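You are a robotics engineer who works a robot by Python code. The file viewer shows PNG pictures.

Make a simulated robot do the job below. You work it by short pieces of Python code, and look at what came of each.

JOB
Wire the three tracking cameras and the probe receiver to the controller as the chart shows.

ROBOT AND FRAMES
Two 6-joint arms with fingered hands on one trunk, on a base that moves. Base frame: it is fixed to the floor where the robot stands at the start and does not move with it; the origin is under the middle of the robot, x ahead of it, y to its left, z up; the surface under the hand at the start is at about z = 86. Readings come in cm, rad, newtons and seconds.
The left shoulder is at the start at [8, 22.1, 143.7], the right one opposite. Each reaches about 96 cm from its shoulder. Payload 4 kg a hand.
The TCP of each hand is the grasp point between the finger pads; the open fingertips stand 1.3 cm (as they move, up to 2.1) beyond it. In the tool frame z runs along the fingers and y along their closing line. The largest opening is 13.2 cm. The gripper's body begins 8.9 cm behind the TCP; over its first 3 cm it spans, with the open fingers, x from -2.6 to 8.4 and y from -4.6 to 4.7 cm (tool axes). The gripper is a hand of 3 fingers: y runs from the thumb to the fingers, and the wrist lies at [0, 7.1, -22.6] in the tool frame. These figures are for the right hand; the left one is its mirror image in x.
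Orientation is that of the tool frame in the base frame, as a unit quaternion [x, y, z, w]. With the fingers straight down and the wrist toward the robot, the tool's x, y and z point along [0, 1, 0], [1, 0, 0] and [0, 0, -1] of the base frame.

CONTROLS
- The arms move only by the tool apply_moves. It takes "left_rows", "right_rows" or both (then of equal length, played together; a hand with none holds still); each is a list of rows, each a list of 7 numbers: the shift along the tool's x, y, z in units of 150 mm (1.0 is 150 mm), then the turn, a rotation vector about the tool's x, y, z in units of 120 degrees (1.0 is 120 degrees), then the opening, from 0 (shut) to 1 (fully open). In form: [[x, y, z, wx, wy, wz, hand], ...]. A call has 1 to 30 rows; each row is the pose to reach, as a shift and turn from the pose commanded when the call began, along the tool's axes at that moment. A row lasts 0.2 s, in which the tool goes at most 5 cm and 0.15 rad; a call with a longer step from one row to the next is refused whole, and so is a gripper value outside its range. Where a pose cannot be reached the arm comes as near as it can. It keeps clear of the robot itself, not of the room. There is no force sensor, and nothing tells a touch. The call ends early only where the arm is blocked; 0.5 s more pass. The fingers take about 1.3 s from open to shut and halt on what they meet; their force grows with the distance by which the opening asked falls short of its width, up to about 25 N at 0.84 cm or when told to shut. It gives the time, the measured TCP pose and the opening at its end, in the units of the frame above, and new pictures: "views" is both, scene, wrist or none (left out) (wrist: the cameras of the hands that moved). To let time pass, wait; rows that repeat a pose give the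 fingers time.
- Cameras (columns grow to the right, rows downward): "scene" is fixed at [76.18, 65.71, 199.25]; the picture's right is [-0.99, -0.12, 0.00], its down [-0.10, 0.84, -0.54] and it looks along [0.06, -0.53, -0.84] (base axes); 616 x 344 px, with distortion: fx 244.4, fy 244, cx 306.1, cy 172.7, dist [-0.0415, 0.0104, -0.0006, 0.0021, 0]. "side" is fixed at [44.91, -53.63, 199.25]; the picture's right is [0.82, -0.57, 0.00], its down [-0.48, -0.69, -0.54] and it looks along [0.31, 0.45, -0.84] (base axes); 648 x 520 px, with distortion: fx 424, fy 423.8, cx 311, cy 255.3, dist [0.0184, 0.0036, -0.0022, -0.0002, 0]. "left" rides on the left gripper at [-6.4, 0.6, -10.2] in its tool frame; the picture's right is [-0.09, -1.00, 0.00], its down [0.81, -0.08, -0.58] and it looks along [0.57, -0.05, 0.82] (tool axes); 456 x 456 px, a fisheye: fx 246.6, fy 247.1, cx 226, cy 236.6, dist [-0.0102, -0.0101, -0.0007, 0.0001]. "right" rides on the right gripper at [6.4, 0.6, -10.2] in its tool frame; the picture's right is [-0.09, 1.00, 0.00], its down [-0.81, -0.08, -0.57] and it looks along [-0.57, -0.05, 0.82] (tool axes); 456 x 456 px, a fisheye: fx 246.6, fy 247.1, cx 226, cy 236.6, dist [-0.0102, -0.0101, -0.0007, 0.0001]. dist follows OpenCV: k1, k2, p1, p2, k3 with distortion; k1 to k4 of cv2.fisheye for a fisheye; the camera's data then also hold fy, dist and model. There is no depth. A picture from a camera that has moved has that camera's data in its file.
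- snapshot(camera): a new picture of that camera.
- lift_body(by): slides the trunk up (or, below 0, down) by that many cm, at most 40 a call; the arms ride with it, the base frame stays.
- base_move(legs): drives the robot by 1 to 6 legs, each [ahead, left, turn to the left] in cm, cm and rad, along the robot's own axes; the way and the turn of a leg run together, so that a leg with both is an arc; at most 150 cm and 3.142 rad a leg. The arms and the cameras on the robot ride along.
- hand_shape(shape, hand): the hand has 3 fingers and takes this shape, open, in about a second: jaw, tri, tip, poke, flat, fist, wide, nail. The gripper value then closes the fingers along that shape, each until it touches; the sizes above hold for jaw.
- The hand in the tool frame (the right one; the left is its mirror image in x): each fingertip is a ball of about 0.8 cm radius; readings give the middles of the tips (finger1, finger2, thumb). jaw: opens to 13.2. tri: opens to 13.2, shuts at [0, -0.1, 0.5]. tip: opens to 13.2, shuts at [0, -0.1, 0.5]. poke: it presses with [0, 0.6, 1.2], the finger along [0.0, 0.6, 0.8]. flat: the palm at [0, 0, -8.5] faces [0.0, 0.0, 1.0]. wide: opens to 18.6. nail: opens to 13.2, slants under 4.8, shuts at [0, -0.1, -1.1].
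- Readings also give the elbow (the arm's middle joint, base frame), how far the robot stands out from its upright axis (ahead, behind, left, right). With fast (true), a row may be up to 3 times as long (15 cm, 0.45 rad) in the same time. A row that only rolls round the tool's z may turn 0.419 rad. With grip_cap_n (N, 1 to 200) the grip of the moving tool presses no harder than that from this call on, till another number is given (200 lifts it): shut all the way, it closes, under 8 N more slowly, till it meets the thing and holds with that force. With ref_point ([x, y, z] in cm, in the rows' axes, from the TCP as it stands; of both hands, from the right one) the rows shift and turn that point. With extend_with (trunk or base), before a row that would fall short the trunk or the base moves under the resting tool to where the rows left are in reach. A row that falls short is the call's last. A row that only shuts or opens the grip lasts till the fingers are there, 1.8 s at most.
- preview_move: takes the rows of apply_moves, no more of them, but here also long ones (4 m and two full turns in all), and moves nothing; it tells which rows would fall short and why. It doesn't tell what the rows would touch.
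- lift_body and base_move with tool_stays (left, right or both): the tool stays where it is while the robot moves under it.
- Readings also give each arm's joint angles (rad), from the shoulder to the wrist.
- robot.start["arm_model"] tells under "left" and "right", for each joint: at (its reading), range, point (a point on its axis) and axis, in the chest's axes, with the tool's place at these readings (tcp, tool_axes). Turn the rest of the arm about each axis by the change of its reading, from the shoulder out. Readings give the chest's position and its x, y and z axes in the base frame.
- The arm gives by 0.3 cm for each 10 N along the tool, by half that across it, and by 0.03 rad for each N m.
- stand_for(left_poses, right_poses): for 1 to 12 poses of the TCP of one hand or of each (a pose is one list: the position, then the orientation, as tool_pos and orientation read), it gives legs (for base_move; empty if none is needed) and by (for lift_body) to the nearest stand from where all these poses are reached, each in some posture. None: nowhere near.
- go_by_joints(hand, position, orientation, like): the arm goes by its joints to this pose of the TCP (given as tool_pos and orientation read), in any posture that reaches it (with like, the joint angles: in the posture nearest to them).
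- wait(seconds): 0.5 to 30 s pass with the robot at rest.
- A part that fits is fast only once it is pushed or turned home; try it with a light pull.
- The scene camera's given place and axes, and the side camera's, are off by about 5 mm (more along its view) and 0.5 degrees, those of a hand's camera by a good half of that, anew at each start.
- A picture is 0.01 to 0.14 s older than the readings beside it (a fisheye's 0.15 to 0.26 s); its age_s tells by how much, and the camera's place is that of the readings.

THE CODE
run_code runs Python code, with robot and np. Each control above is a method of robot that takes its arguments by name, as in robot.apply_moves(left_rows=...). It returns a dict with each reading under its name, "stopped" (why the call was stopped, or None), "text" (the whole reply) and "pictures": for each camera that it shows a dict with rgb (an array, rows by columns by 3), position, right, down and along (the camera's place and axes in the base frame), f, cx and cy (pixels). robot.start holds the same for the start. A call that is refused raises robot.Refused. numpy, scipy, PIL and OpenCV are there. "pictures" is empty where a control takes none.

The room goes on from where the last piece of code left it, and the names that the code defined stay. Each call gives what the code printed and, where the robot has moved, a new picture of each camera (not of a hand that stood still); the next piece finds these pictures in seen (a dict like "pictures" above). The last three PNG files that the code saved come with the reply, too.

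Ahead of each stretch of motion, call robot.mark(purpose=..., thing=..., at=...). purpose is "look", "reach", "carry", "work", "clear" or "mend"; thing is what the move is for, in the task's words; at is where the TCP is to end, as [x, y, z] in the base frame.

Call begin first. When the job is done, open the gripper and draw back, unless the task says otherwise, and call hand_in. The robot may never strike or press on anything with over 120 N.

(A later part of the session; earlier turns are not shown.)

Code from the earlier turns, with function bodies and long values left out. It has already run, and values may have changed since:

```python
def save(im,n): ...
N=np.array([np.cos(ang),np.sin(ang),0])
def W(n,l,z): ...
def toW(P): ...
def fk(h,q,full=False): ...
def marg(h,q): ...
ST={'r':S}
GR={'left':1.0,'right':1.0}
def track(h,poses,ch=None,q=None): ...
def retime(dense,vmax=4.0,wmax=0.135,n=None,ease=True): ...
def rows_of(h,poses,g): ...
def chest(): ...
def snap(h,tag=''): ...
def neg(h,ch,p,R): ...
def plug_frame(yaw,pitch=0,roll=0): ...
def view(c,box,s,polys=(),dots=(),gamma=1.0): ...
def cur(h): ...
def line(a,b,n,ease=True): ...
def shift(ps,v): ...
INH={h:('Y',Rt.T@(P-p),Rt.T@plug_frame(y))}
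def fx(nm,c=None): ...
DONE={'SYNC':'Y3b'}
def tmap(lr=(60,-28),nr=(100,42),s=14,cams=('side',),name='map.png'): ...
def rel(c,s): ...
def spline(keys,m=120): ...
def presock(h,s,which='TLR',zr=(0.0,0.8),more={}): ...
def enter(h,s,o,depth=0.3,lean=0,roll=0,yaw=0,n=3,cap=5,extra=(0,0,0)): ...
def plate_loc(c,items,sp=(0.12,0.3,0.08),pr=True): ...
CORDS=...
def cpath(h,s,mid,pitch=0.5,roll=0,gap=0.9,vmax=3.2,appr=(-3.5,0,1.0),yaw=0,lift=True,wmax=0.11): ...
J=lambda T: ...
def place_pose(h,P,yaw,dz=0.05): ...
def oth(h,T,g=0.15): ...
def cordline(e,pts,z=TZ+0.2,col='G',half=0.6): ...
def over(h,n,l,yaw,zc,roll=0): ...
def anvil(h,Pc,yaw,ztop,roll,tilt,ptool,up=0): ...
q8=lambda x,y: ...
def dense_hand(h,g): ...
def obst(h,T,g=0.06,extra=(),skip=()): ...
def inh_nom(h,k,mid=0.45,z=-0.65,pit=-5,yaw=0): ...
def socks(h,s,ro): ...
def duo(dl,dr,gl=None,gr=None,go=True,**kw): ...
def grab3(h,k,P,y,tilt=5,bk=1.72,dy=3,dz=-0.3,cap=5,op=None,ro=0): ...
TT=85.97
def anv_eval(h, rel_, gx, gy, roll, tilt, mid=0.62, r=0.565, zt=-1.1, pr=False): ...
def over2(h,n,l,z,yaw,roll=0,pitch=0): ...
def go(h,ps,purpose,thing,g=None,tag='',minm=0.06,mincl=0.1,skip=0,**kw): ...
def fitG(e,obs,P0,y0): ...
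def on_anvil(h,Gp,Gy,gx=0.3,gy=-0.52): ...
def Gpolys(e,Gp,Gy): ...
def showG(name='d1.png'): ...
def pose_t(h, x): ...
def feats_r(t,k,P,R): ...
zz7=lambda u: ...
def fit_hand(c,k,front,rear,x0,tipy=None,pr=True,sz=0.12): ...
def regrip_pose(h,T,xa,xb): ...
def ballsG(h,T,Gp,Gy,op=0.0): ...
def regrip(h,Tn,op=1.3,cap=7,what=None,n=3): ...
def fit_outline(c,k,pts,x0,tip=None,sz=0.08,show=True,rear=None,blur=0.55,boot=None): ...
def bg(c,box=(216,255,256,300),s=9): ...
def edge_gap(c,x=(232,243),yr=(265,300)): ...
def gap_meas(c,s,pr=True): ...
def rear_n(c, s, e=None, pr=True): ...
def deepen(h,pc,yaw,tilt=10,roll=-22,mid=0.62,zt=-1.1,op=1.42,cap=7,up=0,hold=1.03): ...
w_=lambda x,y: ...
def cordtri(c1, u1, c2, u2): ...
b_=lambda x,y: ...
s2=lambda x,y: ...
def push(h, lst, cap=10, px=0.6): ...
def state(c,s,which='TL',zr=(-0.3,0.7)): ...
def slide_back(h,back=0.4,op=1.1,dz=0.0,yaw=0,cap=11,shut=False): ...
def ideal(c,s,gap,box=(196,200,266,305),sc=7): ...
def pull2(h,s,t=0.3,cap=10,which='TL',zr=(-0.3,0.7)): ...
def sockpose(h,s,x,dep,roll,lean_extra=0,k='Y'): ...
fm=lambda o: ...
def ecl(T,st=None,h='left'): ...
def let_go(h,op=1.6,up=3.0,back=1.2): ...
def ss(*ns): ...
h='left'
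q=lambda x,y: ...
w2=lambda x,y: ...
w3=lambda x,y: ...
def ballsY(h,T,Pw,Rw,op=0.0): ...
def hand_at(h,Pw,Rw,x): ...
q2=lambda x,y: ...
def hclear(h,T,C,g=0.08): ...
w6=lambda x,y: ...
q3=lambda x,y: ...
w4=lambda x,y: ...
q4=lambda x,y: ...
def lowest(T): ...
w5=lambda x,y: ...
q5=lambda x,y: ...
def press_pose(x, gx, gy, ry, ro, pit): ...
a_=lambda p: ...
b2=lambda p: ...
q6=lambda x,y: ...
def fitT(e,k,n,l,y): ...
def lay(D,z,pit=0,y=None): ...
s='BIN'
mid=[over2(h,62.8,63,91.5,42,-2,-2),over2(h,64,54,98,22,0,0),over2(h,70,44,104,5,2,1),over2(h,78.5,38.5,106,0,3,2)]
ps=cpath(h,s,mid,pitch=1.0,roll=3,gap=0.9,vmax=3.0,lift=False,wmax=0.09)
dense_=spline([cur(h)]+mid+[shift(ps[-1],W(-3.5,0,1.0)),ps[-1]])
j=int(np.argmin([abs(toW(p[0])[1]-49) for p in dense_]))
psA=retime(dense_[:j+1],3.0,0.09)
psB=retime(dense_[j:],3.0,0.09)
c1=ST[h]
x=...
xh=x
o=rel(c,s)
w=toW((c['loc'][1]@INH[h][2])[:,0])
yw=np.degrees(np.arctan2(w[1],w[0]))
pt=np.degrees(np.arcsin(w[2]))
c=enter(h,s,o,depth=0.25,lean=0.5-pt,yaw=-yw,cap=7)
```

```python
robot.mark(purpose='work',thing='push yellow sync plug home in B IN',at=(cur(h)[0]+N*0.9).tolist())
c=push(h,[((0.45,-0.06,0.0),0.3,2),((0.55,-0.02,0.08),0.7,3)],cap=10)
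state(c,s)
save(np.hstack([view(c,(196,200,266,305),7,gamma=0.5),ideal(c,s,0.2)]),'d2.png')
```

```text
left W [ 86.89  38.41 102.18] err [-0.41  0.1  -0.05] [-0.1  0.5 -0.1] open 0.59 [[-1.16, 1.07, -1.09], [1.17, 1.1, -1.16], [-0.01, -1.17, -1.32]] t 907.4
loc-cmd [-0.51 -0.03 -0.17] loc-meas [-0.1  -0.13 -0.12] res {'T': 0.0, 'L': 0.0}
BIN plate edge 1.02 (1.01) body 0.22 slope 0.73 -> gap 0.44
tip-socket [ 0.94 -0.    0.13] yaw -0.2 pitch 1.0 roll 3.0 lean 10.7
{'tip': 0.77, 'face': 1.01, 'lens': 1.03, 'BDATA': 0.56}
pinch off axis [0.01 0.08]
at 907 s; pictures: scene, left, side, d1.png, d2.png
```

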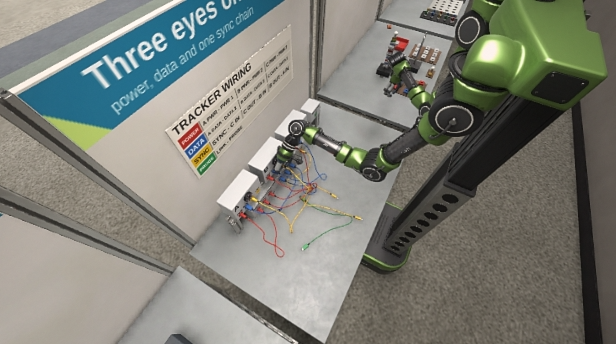

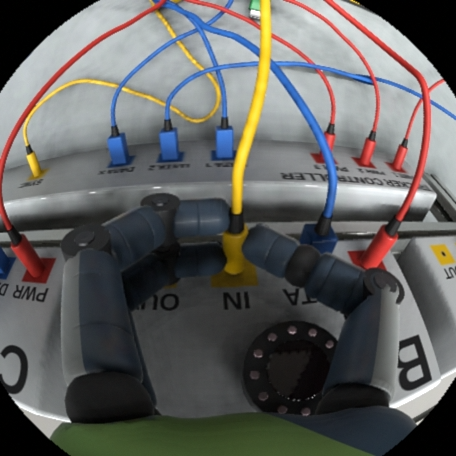

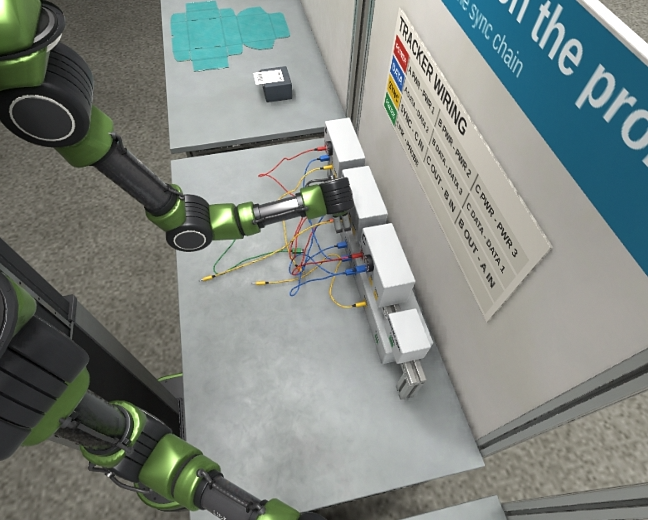

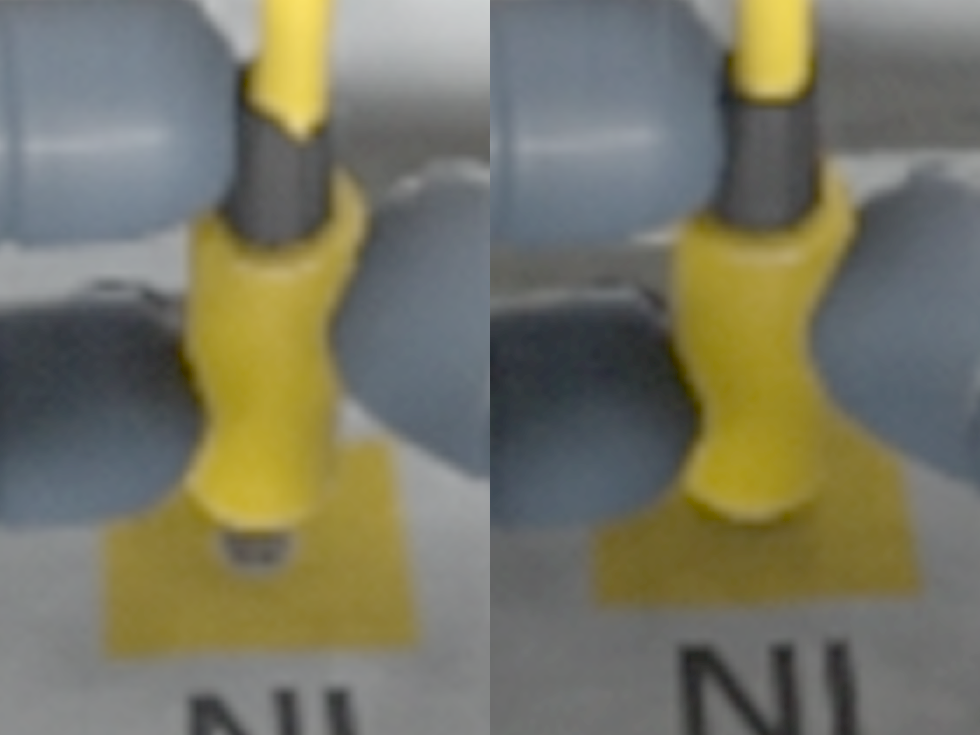

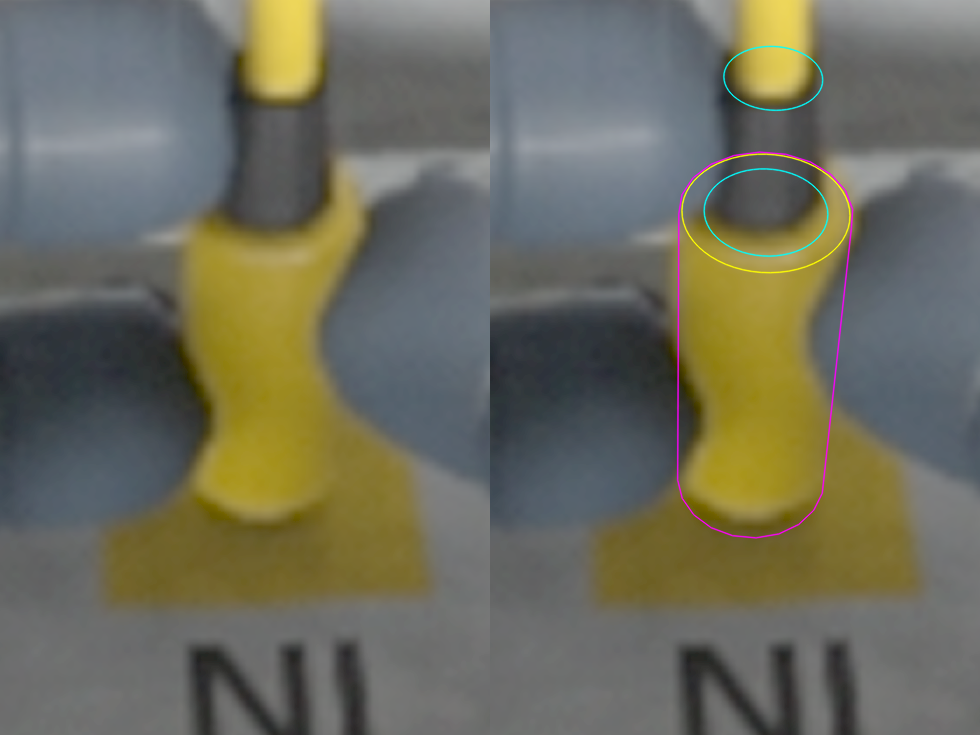

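```python
c=push(h,[((0.15,0.0,-0.06),0.2,1),((0.45,0,0.0),0.5,3)],cap=10)
state(c,s)
save(np.hstack([view(c,(196,200,266,305),7,gamma=0.5),ideal(c,s,0.0)]),'d2.png')
```

```text
left W [ 87.36  38.3  102.13] err [-0.55 -0.01 -0.04] [ 0.1  0.5 -0. ] open 0.58 [[-1.18, 1.12, -0.92], [1.14, 1.03, -1.07], [-0.01, -1.17, -1.32]] t 908.5
loc-cmd [-0.61 -0.06 -0.12] loc-meas [-0.05 -0.05 -0.08] res {'T': 0.0, 'L': 0.0}
BIN plate edge 0.99 (1.01) body 0.53 slope 0.75 -> gap -0.03
tip-socket [ 1.45 -0.03  0.16] yaw -0.1 pitch 1.8 roll 3.1 lean 11.5
{'tip': 0.26, 'face': 0.5, 'lens': 0.59, 'BDATA': 0.58}
pinch off axis [-0.03  0.07]
at 908 s; pictures: scene, left, side, d1.png, d2.png
```

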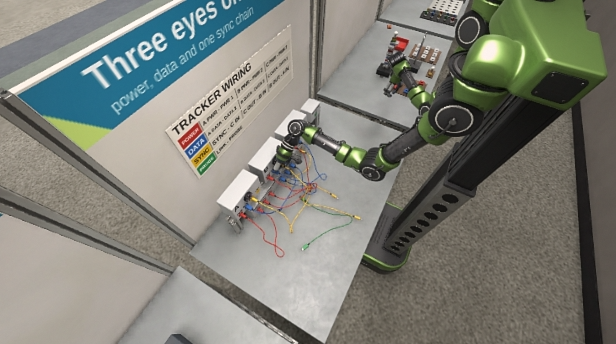

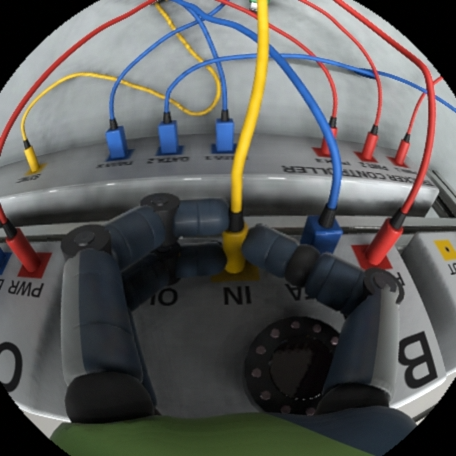

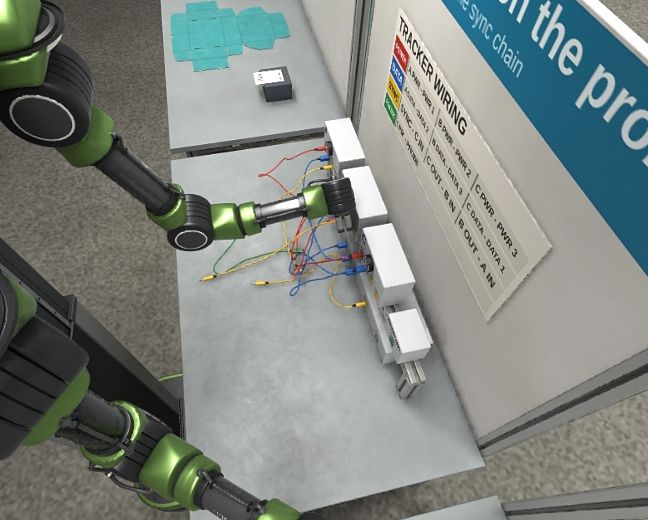

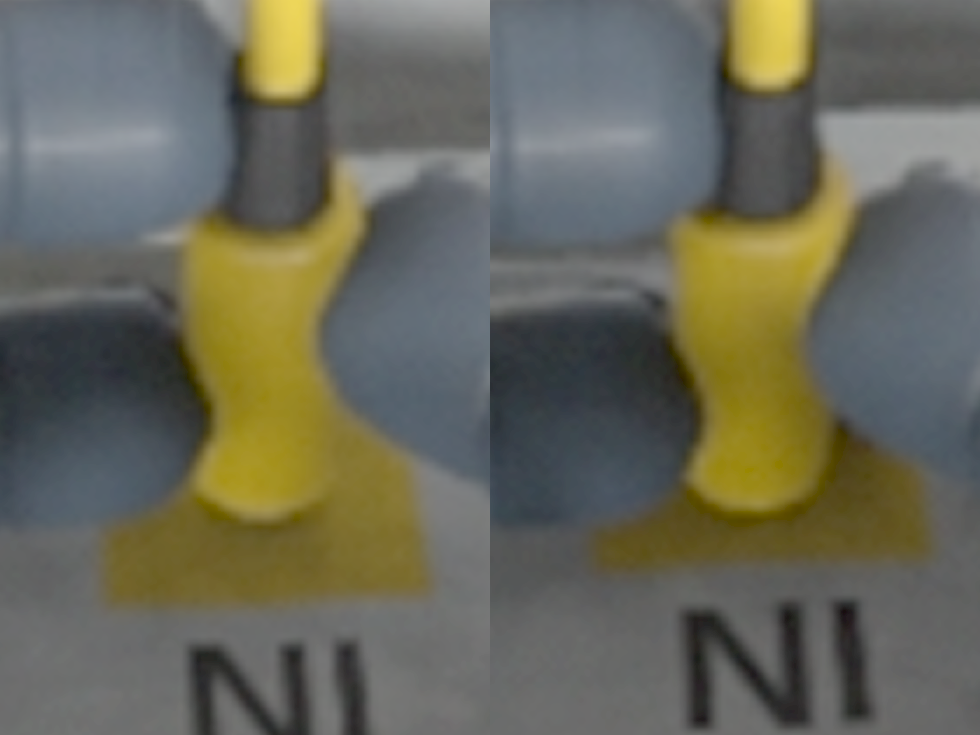

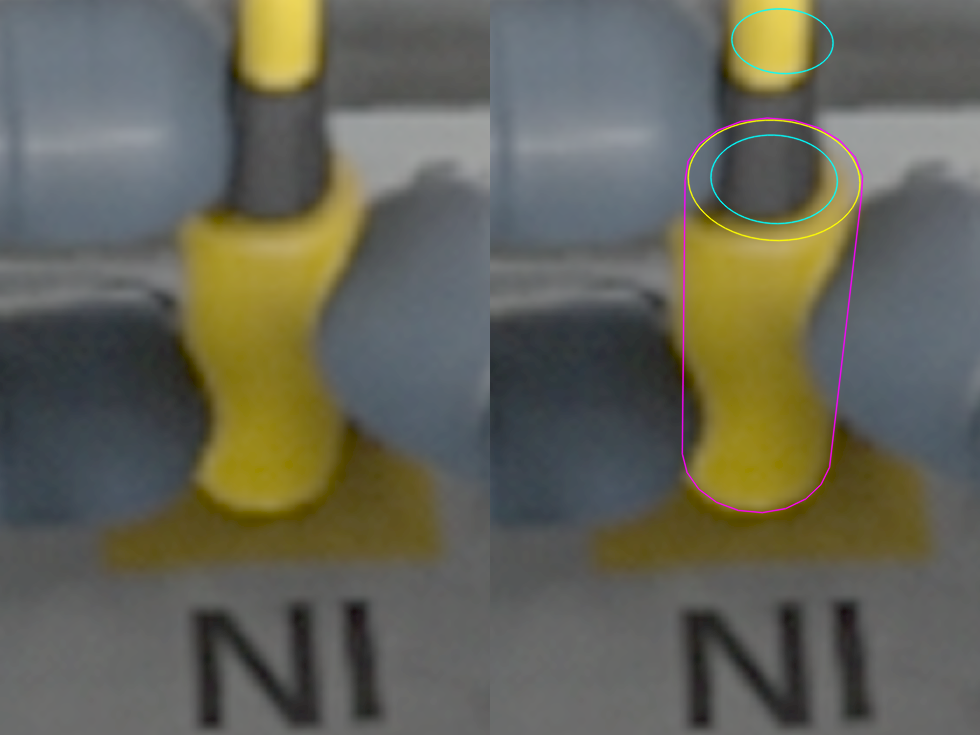

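```python
c=push(h,[((0.13,0.04,-0.01),0.2,2)],cap=10)
state(c,s)
c=pull2(h,s,t=0.27,cap=9)
```

```text
left W [ 87.52  38.44 102.09] err [-0.52  0.1  -0.06] [-0.1  0.1  0. ] open 0.58 [[-1.18, 1.12, -0.92], [1.14, 1.03, -1.07], [-0.01, -1.17, -1.32]] t 909.1
loc-cmd [-0.55 -0.07 -0.13] loc-meas [-0.03 -0.17 -0.07] res {'T': -0.0, 'L': 0.0}
BIN plate edge 1.02 (1.01) body 0.57 slope 0.75 -> gap -0.04
tip-socket [ 1.64 -0.    0.17] yaw -0.1 pitch 2.3 roll 2.9 lean 11.9
{'tip': 0.08, 'face': 0.32, 'lens': 0.47, 'BDATA': 0.53}
pinch off axis [0.   0.05]
left W [ 87.29  38.32 102.14] err [ 0.02 -0.    0.09] [-0.1 -0.1 -0.1] open 0.56 [[-1.16, 1.0, -0.99], [1.14, 1.03, -1.07], [-0.01, -1.17, -1.32]] t 910.8
loc-cmd [-0.02 -0.11  0.02] loc-meas [-0.03 -0.1  -0.07] res {'T': -0.0, 'L': 0.0}
BIN plate edge 0.99 (1.01) body 0.55 slope 0.73 -> gap -0.05
at 911 s; pictures: scene, side, d1.png
```

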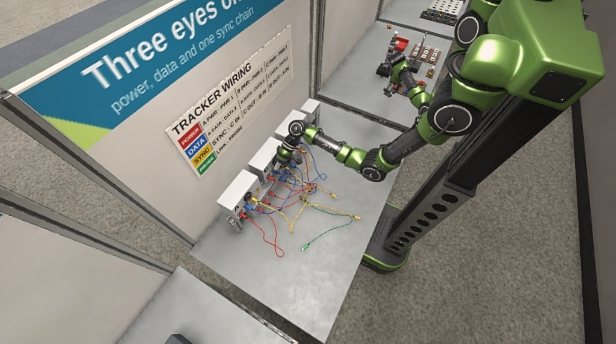

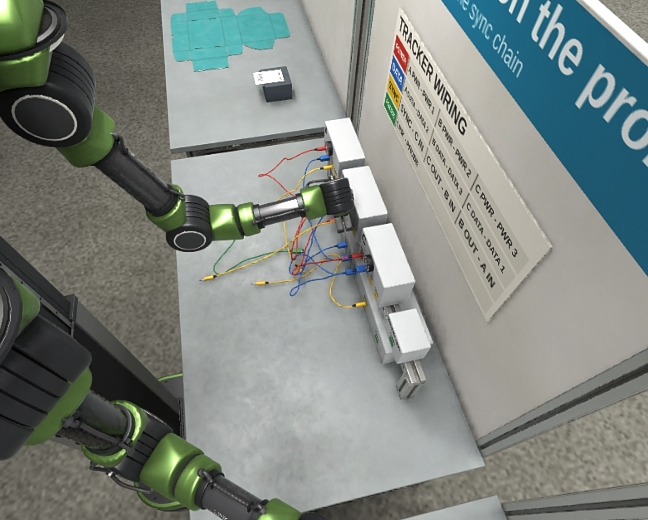

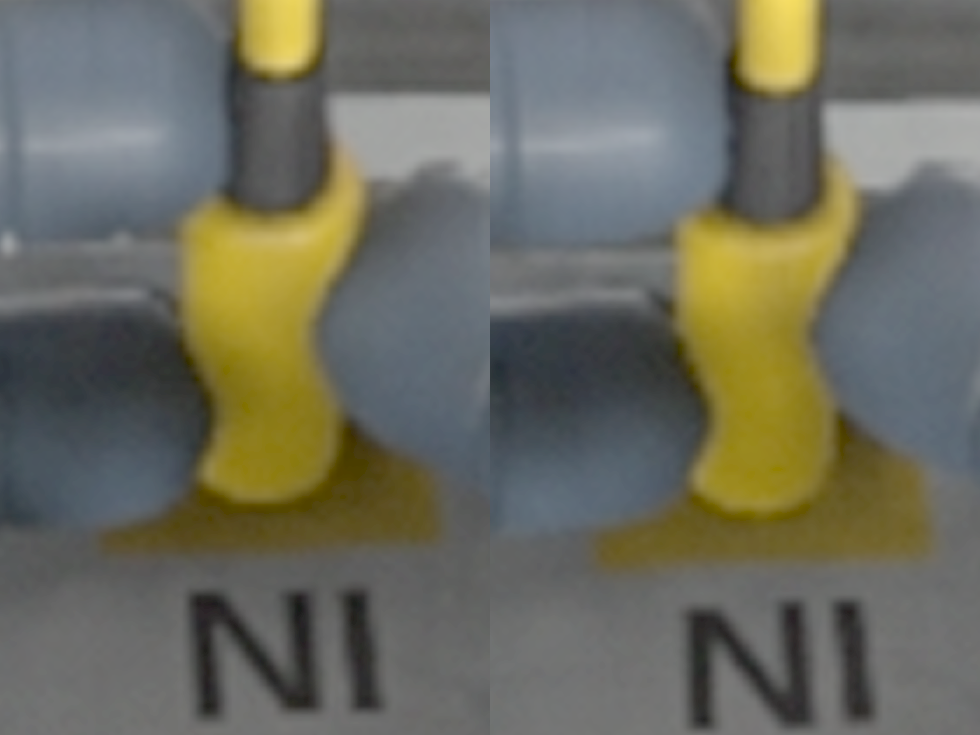

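```python
c=push(h,[((-0.25,0,-0.03),0,3)],cap=9); plate_loc(c,{s:dict(which='TL',zr=(-0.3,0.7))}); gap_meas(c,s)
tmap(lr=(80,5),nr=(92,30),s=11,cams=('side','scene'))
cs=fx('side',snap('side')); cc=fx('scene',snap('scene'))
save(view(cs,(170,170,380,330),6),'a.png')
```

```text
left W [ 87.21  38.31 102.23] err [ 0.18 -0.02  0.2 ] [-0.  -0.2 -0.1] open 0.53 [[-1.16, 1.0, -0.99], [1.14, 1.03, -1.07], [0.05, -1.21, -1.36]] t 911.5
loc-cmd [ 0.12 -0.13  0.11] loc-meas [-0.06 -0.12 -0.09] res {'T': 0.0, 'L': 0.0}
BIN plate edge 0.99 (1.01) body 0.55 slope 0.73 -> gap -0.05
at 912 s; pictures: scene, side, d1.png, map.png, a.png
```

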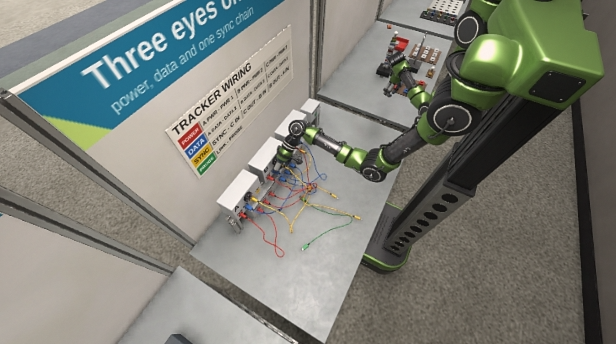

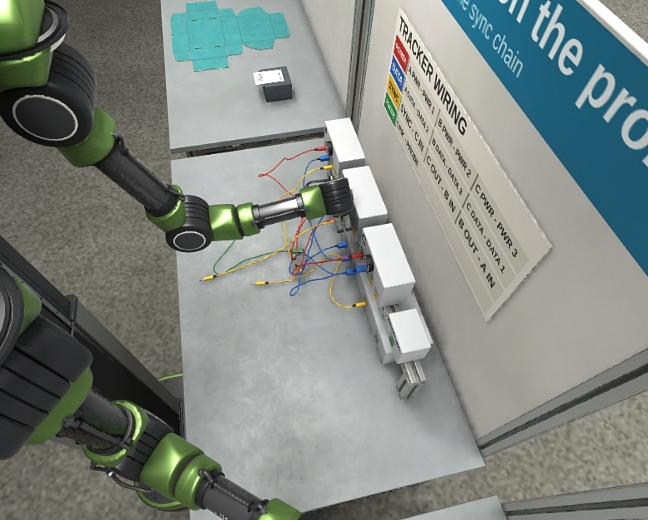

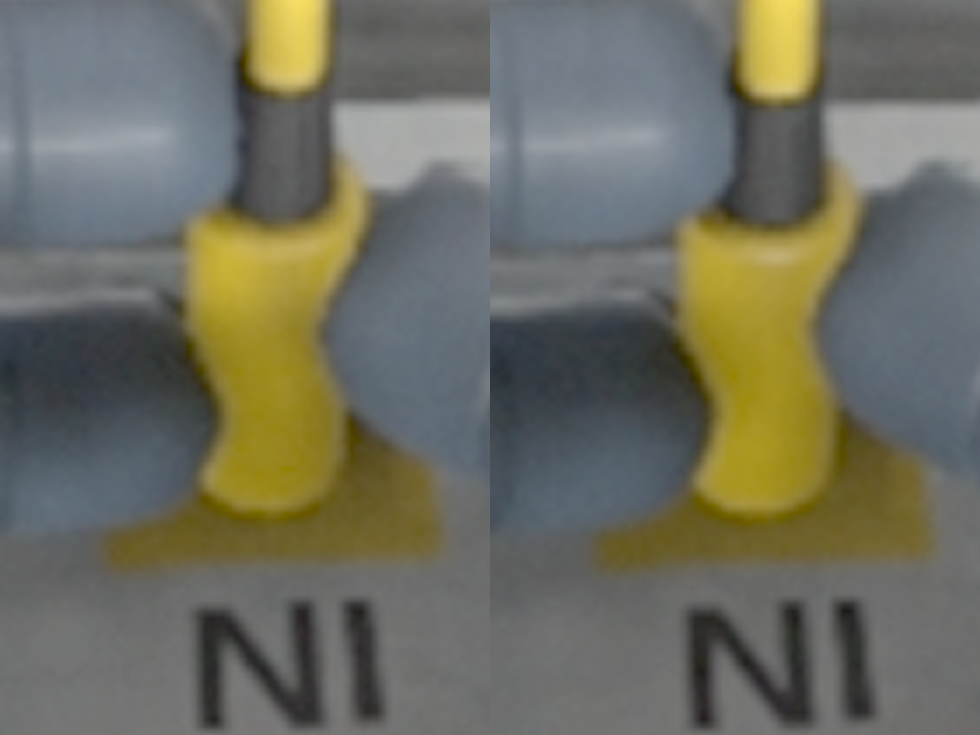

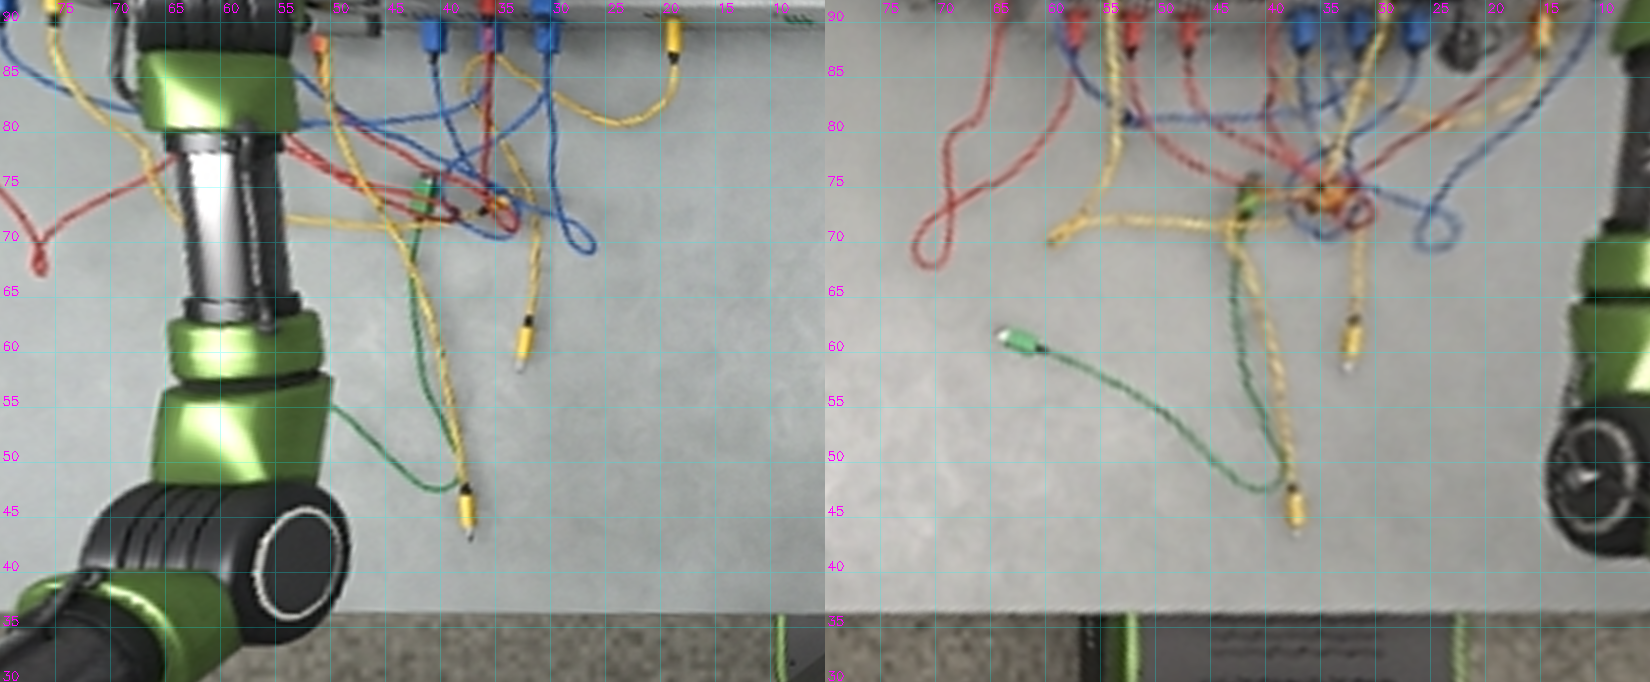

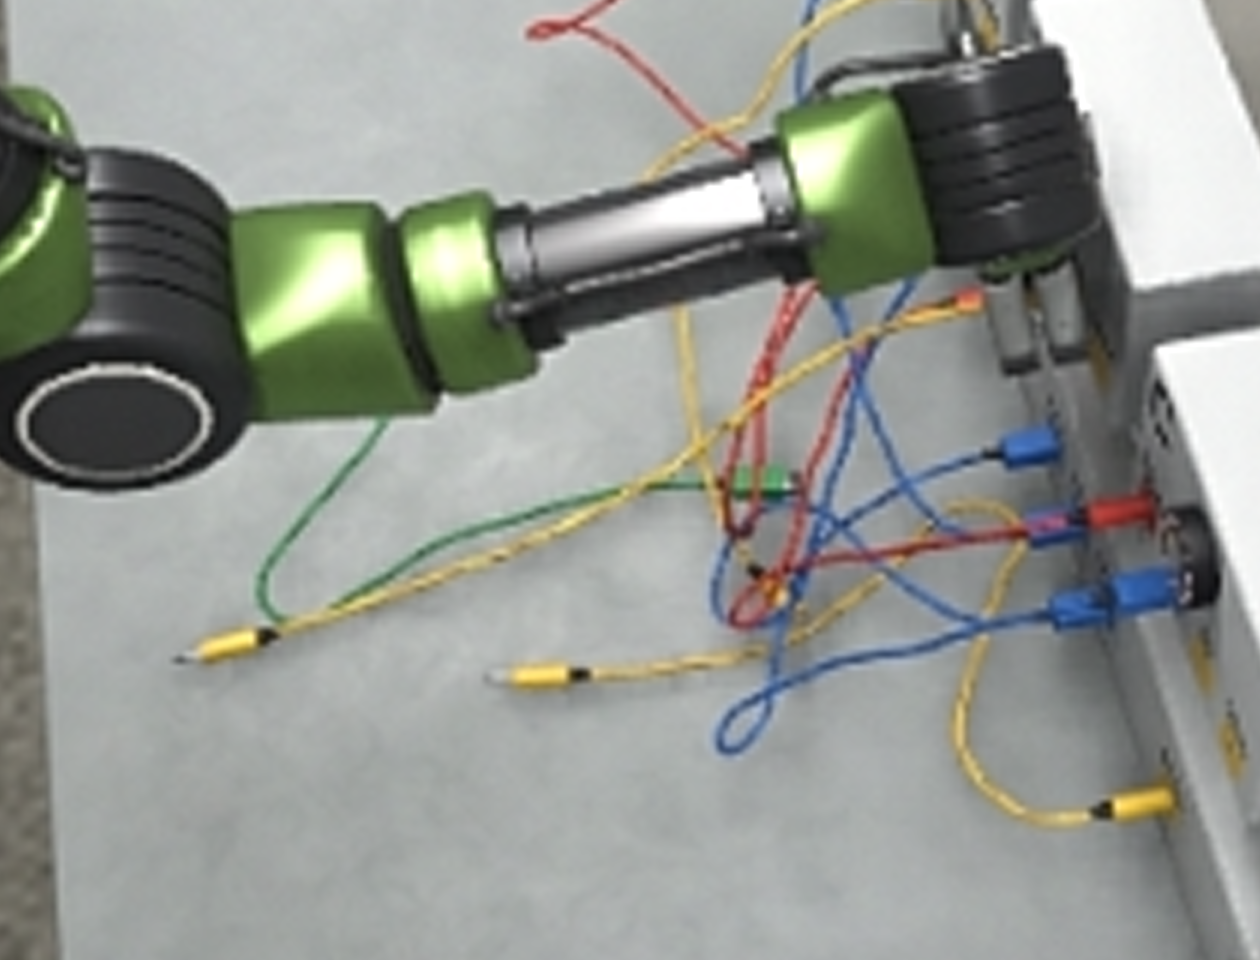

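```python
DONE['BIN']='Y1a'
print([ (j['range']) for j in robot.start['arm_model']['left']['joints']] if 'joints' in robot.start['arm_model']['left'] else robot.start['arm_model']['left'].keys())
xc=[-0.03,-0.08,-0.86,2,1.5]
for hh in('left','right'):
  for n,l,y in((45.3,37.4,187),(54,33,245),(54,33,225),(61,32.3,175),(50,33,178),(57.5,65,145),(56,24,205),(58,12,120),(58,12,60)):
    T=hand_at(hh,W(n,l,TT+0.55),plug_frame(y),xc); q_=neg(hh,chest(),*T)
    print(hh,n,l,y,ecl(T,None,hh),None if q_ is None else np.round(q_,2).tolist())
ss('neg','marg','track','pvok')
```

```text
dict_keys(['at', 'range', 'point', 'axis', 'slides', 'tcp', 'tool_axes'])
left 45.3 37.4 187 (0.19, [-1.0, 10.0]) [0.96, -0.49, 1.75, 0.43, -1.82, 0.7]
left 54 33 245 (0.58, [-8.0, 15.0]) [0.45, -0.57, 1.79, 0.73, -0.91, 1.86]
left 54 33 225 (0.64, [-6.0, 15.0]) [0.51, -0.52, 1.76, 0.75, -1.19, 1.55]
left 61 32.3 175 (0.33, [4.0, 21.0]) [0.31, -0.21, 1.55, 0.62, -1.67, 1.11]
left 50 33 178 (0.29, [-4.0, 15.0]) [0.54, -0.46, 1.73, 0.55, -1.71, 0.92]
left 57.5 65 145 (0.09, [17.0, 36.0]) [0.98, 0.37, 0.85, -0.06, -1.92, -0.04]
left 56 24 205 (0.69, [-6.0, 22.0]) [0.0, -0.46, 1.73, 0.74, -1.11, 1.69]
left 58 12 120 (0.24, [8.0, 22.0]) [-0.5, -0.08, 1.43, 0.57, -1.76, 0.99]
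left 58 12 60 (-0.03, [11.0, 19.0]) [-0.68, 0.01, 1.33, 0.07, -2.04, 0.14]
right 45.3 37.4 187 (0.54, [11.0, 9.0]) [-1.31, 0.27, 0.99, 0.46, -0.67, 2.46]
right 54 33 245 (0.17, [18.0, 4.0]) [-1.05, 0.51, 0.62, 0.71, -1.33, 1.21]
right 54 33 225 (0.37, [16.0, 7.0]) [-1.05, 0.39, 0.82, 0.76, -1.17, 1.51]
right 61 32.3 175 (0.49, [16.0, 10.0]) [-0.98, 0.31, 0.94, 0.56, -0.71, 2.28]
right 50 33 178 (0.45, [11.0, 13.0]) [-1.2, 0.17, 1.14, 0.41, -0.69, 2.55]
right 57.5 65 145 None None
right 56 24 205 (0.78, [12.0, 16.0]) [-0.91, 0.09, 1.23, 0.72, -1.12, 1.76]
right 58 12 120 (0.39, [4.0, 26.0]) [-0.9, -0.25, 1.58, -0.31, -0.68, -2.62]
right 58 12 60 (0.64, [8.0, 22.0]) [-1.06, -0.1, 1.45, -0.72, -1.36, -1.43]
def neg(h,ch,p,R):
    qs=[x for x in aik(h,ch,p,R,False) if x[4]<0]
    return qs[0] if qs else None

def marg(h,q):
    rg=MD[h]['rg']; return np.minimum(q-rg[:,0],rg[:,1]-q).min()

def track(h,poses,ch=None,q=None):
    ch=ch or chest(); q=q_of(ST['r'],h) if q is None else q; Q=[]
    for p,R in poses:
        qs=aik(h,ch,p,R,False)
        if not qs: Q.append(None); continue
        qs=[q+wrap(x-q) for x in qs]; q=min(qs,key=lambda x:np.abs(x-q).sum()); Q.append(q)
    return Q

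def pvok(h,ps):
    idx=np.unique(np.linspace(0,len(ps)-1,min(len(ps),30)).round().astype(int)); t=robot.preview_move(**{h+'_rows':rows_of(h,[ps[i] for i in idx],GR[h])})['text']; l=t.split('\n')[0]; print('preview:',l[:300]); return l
at 912 s; pictures: none, as the robot has not moved
```

```python
def H(n,l,z,y,ro=0,pit=0,x=None): return hand_at(h,W(n,l,TT+z),plug_frame(y,pit,ro),x or xc)
def pvfull(h,ps):
    idx=np.unique(np.linspace(0,len(ps)-1,min(len(ps),30)).round().astype(int)); t=robot.preview_move(**{h+'_rows':rows_of(h,[ps[i] for i in idx],GR[h])})['text']; return t[:700]
base=[cur(h),H(80,38,21,5),H(68,39,19,50),H(58,40,13,110),H(50,38,7,160)]
for tail in ([H(45.3,37.4,2,187),H(45.3,37.4,0.6,187)],
             [H(45.3,37.4,0.6,187),H(50,35,2,210),H(54,33,0.6,230)],
             [H(45.3,37.4,0.6,187),H(50,35,2,215),H(54,33,0.6,245)],
             [H(61,32.3,0.6,175),H(55,32.6,2,177),H(50,33,0.6,178),H(46.5,33,2,178)]):
    ks=base+tail; ps=[]
    for a,b in zip(ks,ks[1:]): ps+=line(a,b,3,False)
    print(pvfull(h,ps)); print([round(marg(h,q_),2) for q_ in track(h,ps)])
```

```text
left hand would fall short: row 5, 6, 7, 8, 9, 10, 11, 12, 13, 14, 15, 16, 17, 18 (row 5: joint 5 at its end (1 is at the shoulder); short by 3.1 cm and 0.209 rad; the last pose is in reach with the trunk moved by -80.0 cm; with extend_with the robot looks for a place from which the rows are in reach)
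left fingertips at the last pose, as now bent (base frame): [[57.7, 18.0, 86.7], [55.4, 18.8, 86.9], [55.9, 16.3, 87.0]]
[np.float64(0.39), np.float64(0.28), np.float64(0.17), np.float64(0.01), np.float64(-0.13), np.float64(-0.26), np.float64(-0.37), np.float64(-0.42), np.float64(-0.4), np.float64(-0.33), np.float64(-0.22), np.float64(-0.09), np.float64(-0.0), np.float64(0.08), np.float64(0.16), np.float64(0.17), np.float64(0.18), np.float64(0.19)]
left hand would fall short: row 5, 6, 7, 8, 9, 10, 11, 12, 13, 14, 15, 16, 17, 18, 19, 20, 21 (row 5: joint 5 at its end (1 is at the shoulder); short by 3.1 cm and 0.209 rad; no clear posture reaches the last pose from here; it does with the base 7.1 cm ahead and 7.1 to the left; it does with the tool turned by [-0.244, 0.087, 0.0] rad about the base axes; with extend_with the robot looks for a place from which the rows are in reach)
left fingertips at the last pose, as now bent (base frame): [[63.2, 11.5, 86.7], [61.0, 10.4, 86.9], [63.0, 9.0, 87.0]]
[np.float64(0.39), np.float64(0.28), np.float64(0.17), np.float64(0.01), np.float64(-0.13), np.float64(-0.26), np.float64(-0.37), np.float64(-0.42), np.float64(-0.4), np.float64(-0.33), np.float64(-0.22), np.float64(-0.09), np.float64(0.01), np.float64(0.1), np.float64(0.19), np.float64(0.27), np.float64(0.36), np.float64(0.48), np.float64(0.6), np.float64(0.62), np.float64(0.62)]
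left hand would fall short: row 5, 6, 7, 8, 9, 10, 11, 12, 13, 14, 15, 16, 17, 18, 19, 20, 21 (row 5: joint 5 at its end (1 is at the shoulder); short by 3.1 cm and 0.209 rad; no clear posture reaches the last pose from here; it does with the base 7.1 cm ahead and 7.1 to the left; it does with the tool turned by [-0.175, 0.192, 0.0] rad about the base axes; with extend_with the robot looks for a place from which the rows are in reach)
left fingertips at the last pose, as now bent (base frame): [[62.8, 11.6, 86.7], [60.9, 10.0, 86.9], [63.3, 9.1, 87.0]]
[np.float64(0.39), np.float64(0.28), np.float64(0.17), np.float64(0.01), np.float64(-0.13), np.float64(-0.26), np.float64(-0.37), np.float64(-0.42), np.float64(-0.4), np.float64(-0.33), np.float64(-0.22), np.float64(-0.09), np.float64(0.01), np.float64(0.1), np.float64(0.19), np.float64(0.28), np.float64(0.39), np.float64(0.53), np.float64(0.59), np.float64(0.58), np.float64(0.58)]
left hand would fall short: row 5, 6, 7, 8, 9, 10, 11, 12, 13, 14, 15, 16, 17, 18, 19, 20, 21, 22, 23, 24 (row 5: joint 5 at its end (1 is at the shoulder); short by 3.1 cm and 0.209 rad; the last pose is in reach with the trunk moved by -75.0 cm; with extend_with the robot looks for a place from which the rows are in reach)
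left fingertips at the last pose, as now bent (base frame): [[57.2, 13.3, 88.1], [55.0, 14.4, 88.3], [55.1, 11.8, 88.4]]
[np.float64(0.39), np.float64(0.28), np.float64(0.17), np.float64(0.01), np.float64(-0.13), np.float64(-0.26), np.float64(-0.37), np.float64(-0.42), np.float64(-0.4), np.float64(-0.33), np.float64(-0.22), np.float64(-0.09), np.float64(0.04), np.float64(0.19), np.float64(0.33), np.float64(0.32), np.float64(0.3), np.float64(0.29), np.float64(0.29), np.float64(0.29), np.float64(0.29), np.float64(0.27), np.float64(0.25), np.float64(0.23)]
at 912 s; pictures: scene, side
```

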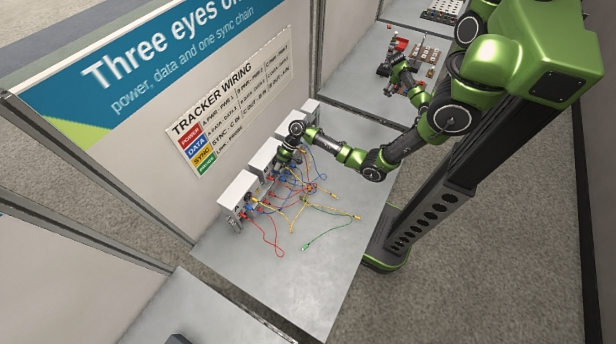

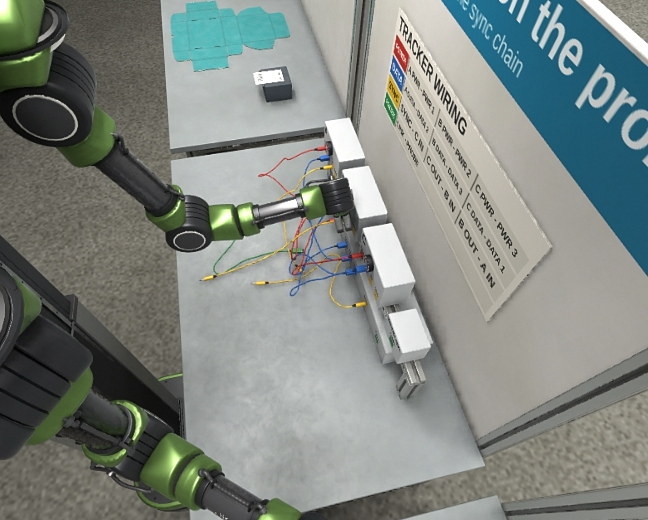

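```python
def HL(n,l,z,y,x=None,m=0.2,ro0=0,pit0=0,hh='left'):
    best=None
    for ro in np.arange(-36,25,4):
        for pit in np.arange(-20,33,4):
            cost=(ro-ro0)**2+(pit-pit0)**2
            if best and cost>=best[0]: continue
            T=hand_at(hh,W(n,l,TT+z),plug_frame(y,pit,ro),x if x is not None else xc); q_=neg(hh,chest(),*T)
            if q_ is None or marg(hh,q_)<m: continue
            best=(cost,T,ro,pit)
    print((n,l,z,y),'roll,pitch',best[2:],ecl(best[1],None,hh)); return best[1]
base=[cur(h),H(80,38,21,3,0,8),HL(68,39,19,45),HL(58,40,13,105),HL(50,38.5,7,160)]
for tail in ([H(45.3,37.4,2,187),H(45.3,37.4,0.6,187)],
             [H(45.3,37.4,0.6,187),H(50,35,2,200),H(54,32,0.6,212)],
             [H(61,32.3,0.6,175),H(55,32.6,2,172),H(50,33,0.6,170),H(46.5,33.5,2,170)]):
    ks=base+tail; ps=[]
    for a,b in zip(ks,ks[1:]): ps+=line(a,b,3,False)
    print(pvfull(h,ps)); print([float(round(marg(h,q_),2)) for q_ in track(h,ps)], [ecl(t) for t in tail])
```

```text
(68, 39, 19, 45) roll,pitch (np.int64(-20), np.int64(20)) (0.26, [-0.0, 21.0])
(58, 40, 13, 105) roll,pitch (np.int64(-32), np.int64(0)) (0.24, [-7.0, 16.0])
(50, 38.5, 7, 160) roll,pitch (np.int64(-16), np.int64(-4)) (0.23, [-7.0, 13.0])
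left hand would fall short: row 9, 10, 11, 12, 13, 14, 15, 16, 17, 18 (row 9: the arm would meet the robot's body; short by 1.3 cm and 0.122 rad; the last pose is in reach with the trunk moved by -80.0 cm; with extend_with the robot looks for a place from which the rows are in reach)
left fingertips at the last pose, as now bent (base frame): [[57.7, 18.0, 86.7], [55.4, 18.8, 86.9], [55.9, 16.3, 87.0]]
[0.43, 0.36, 0.29, 0.24, 0.23, 0.26, 0.2, 0.2, 0.24, 0.21, 0.21, 0.23, 0.21, 0.19, 0.16, 0.17, 0.18, 0.19] [(0.16, [-1.0, 10.0]), (0.19, [-1.0, 10.0])]
left hand would fall short: row 9, 10, 11, 12, 13, 14, 15, 16, 17, 18, 19, 20, 21 (row 9: the arm would meet the robot's body; short by 1.3 cm and 0.122 rad; no clear posture reaches the last pose from here; it does with the base 7.1 cm ahead and 7.1 to the left; it does with the tool turned by [-0.262, -0.035, 0.0] rad about the base axes; with extend_with the robot looks for a place from which the rows are in reach)
left fingertips at the last pose, as now bent (base frame): [[63.2, 10.3, 86.7], [60.8, 10.0, 86.9], [62.3, 7.9, 87.0]]
[0.43, 0.36, 0.29, 0.24, 0.23, 0.26, 0.2, 0.2, 0.24, 0.21, 0.21, 0.23, 0.22, 0.21, 0.19, 0.24, 0.31, 0.38, 0.48, 0.58, 0.66] [(0.19, [-1.0, 10.0]), (0.38, [-4.0, 12.0]), (0.66, [-5.0, 16.0])]
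left hand would fall short: row 9, 10, 11, 12, 13, 22, 23, 24 (row 9: the arm would meet the robot's body; short by 1.3 cm and 0.122 rad; the last pose is in reach with the trunk moved by -75.0 cm; with extend_with the robot looks for a place from which the rows are in reach)
left fingertips at the last pose, as now bent (base frame): [[57.4, 13.5, 88.1], [55.4, 14.9, 88.3], [55.2, 12.4, 88.4]]
[0.43, 0.36, 0.29, 0.24, 0.23, 0.26, 0.2, 0.2, 0.24, 0.21, 0.21, 0.23, 0.24, 0.27, 0.33, 0.3, 0.27, 0.25, 0.24, 0.24, 0.24, 0.22, 0.19, 0.17] [(0.33, [4.0, 21.0]), (0.25, [-1.0, 18.0]), (0.24, [-4.0, 16.0]), (0.17, [-5.0, 13.0])]
at 912 s; pictures: scene, side
```

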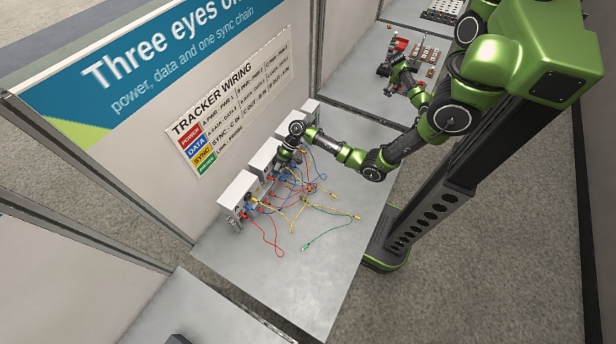

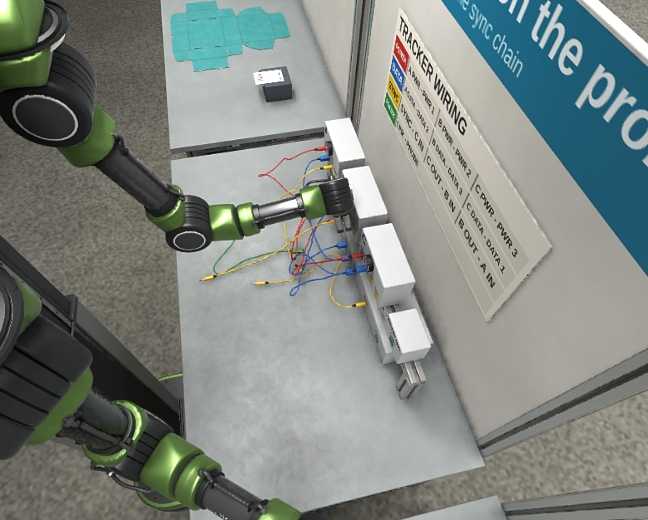

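```python
def evalp(hh,T,ch):
    q_=neg(hh,ch,*T)
    if q_ is None: return (-1,0)
    E=fk(hh,q_,True)[3][2]; return (float(min(marg(hh,q_),q_[2]-0.45)),float(np.hypot(E[0]+17,E[1])))
xr=[0.85,-0.1,-0.8,6,10]
tasks={'Y1b':H(45.3,37.4,0.6,187),'Y1b2':H(54,32,0.6,215),'Y3a':H(61,32.3,0.6,175),'Y3lay':H(50,33,0.6,170),'Y3ov':H(47,33.5,2,170),'Y1lay':H(57.5,65,0.6,145),
 'CIN':sockpose(h,'CIN',xr,1.3,3,3),'COUT':sockpose(h,'COUT',xr,1.3,0,5),'BOUT':sockpose(h,'BOUT',xr,1.3,0,5),'Y2lay':H(64,66,0.6,50),'Y2pin':H(71,52,0.6,90)}
ch0=chest(); print(toW(ch0[0]))
for dn in(0,-4,-8,-12):
  for dl in(6,0,-6,-12):
    ch=(ch0[0]+W(dn,dl,0),ch0[1]); ev={k:evalp('left',T,ch) for k,T in tasks.items()}
    print(dn,dl,' '.join('%s %.2f/%.0f'%(k,*v) for k,v in ev.items()))
```

```text
[ 27.92841603   8.84060117 157.15      ]
0 6 Y1b 0.36/15 Y1b2 0.61/22 Y3a 0.46/29 Y3lay 0.42/22 Y3ov 0.38/19 Y1lay 0.01/44 CIN 0.25/43 COUT 0.26/43 BOUT 0.44/41 Y2lay 0.52/42 Y2pin 0.09/46
0 0 Y1b 0.19/19 Y1b2 0.65/19 Y3a 0.33/29 Y3lay 0.24/21 Y3ov 0.18/18 Y1lay 0.09/50 CIN 0.29/42 COUT 0.29/42 BOUT 0.52/41 Y2lay 0.56/46 Y2pin 0.16/49
0 -6 Y1b 0.09/24 Y1b2 0.53/21 Y3a 0.23/31 Y3lay 0.11/23 Y3ov 0.05/21 Y1lay -0.18/59 CIN 0.35/42 COUT 0.34/41 BOUT 0.60/42 Y2lay 0.31/52 Y2pin 0.23/53
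0 -12 Y1b 0.03/29 Y1b2 0.40/26 Y3a 0.15/34 Y3lay 0.03/28 Y3ov -0.03/26 Y1lay -1.00/0 CIN 0.42/42 COUT 0.40/41 BOUT 0.68/43 Y2lay -1.00/0 Y2pin -1.00/0
-4 6 Y1b 0.41/18 Y1b2 0.71/24 Y3a 0.46/32 Y3lay 0.41/24 Y3ov 0.37/22 Y1lay 0.05/47 CIN 0.32/46 COUT 0.34/46 BOUT 0.48/44 Y2lay 0.51/46 Y2pin 0.15/50
-4 0 Y1b 0.24/21 Y1b2 0.74/23 Y3a 0.35/33 Y3lay 0.25/24 Y3ov 0.20/21 Y1lay 0.15/53 CIN 0.35/45 COUT 0.36/45 BOUT 0.55/45 Y2lay 0.39/50 Y2pin 0.16/54
-4 -6 Y1b 0.13/25 Y1b2 0.58/24 Y3a 0.25/35 Y3lay 0.13/26 Y3ov 0.07/24 Y1lay -1.00/0 CIN 0.40/45 COUT 0.39/44 BOUT 0.63/46 Y2lay 0.04/57 Y2pin -1.00/0
-4 -12 Y1b 0.06/30 Y1b2 0.46/28 Y3a 0.19/38 Y3lay 0.06/30 Y3ov -0.01/28 Y1lay -1.00/0 CIN 0.47/45 COUT 0.45/44 BOUT 0.71/47 Y2lay -1.00/0 Y2pin -1.00/0
-8 6 Y1b 0.44/22 Y1b2 0.81/26 Y3a 0.47/35 Y3lay 0.40/27 Y3ov 0.36/25 Y1lay 0.11/51 CIN 0.31/50 COUT 0.24/50 BOUT 0.54/48 Y2lay 0.39/50 Y2pin -0.10/57
-8 0 Y1b 0.28/23 Y1b2 0.77/26 Y3a 0.37/36 Y3lay 0.26/27 Y3ov 0.21/25 Y1lay -0.11/59 CIN 0.43/49 COUT 0.44/48 BOUT 0.60/48 Y2lay 0.14/55 Y2pin -1.00/0
-8 -6 Y1b 0.17/27 Y1b2 0.63/27 Y3a 0.29/38 Y3lay 0.16/29 Y3ov 0.10/27 Y1lay -1.00/0 CIN 0.47/48 COUT 0.46/48 BOUT 0.67/49 Y2lay -1.00/0 Y2pin -1.00/0
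-8 -12 Y1b 0.10/32 Y1b2 0.51/31 Y3a 0.23/41 Y3lay 0.09/33 Y3ov 0.02/31 Y1lay -1.00/0 CIN 0.52/48 COUT 0.51/48 BOUT 0.74/51 Y2lay -1.00/0 Y2pin -1.00/0
-12 6 Y1b 0.45/25 Y1b2 0.91/29 Y3a 0.48/38 Y3lay 0.39/30 Y3ov 0.35/27 Y1lay 0.12/55 CIN -1.00/0 COUT -1.00/0 BOUT 0.51/52 Y2lay 0.11/55 Y2pin -1.00/0
-12 0 Y1b 0.31/26 Y1b2 0.79/29 Y3a 0.40/40 Y3lay 0.28/31 Y3ov 0.22/28 Y1lay -1.00/0 CIN 0.18/53 COUT 0.14/53 BOUT 0.55/52 Y2lay -1.00/0 Y2pin -1.00/0
-12 -6 Y1b 0.21/30 Y1b2 0.66/31 Y3a 0.33/42 Y3lay 0.18/33 Y3ov 0.12/30 Y1lay -1.00/0 CIN 0.36/52 COUT 0.35/52 BOUT 0.55/53 Y2lay -1.00/0 Y2pin -1.00/0
-12 -12 Y1b 0.14/34 Y1b2 0.56/34 Y3a 0.28/45 Y3lay 0.12/36 Y3ov 0.05/33 Y1lay -1.00/0 CIN 0.45/52 COUT 0.47/51 BOUT 0.52/54 Y2lay -1.00/0 Y2pin -1.00/0
at 912 s; pictures: none, as the robot has not moved
```

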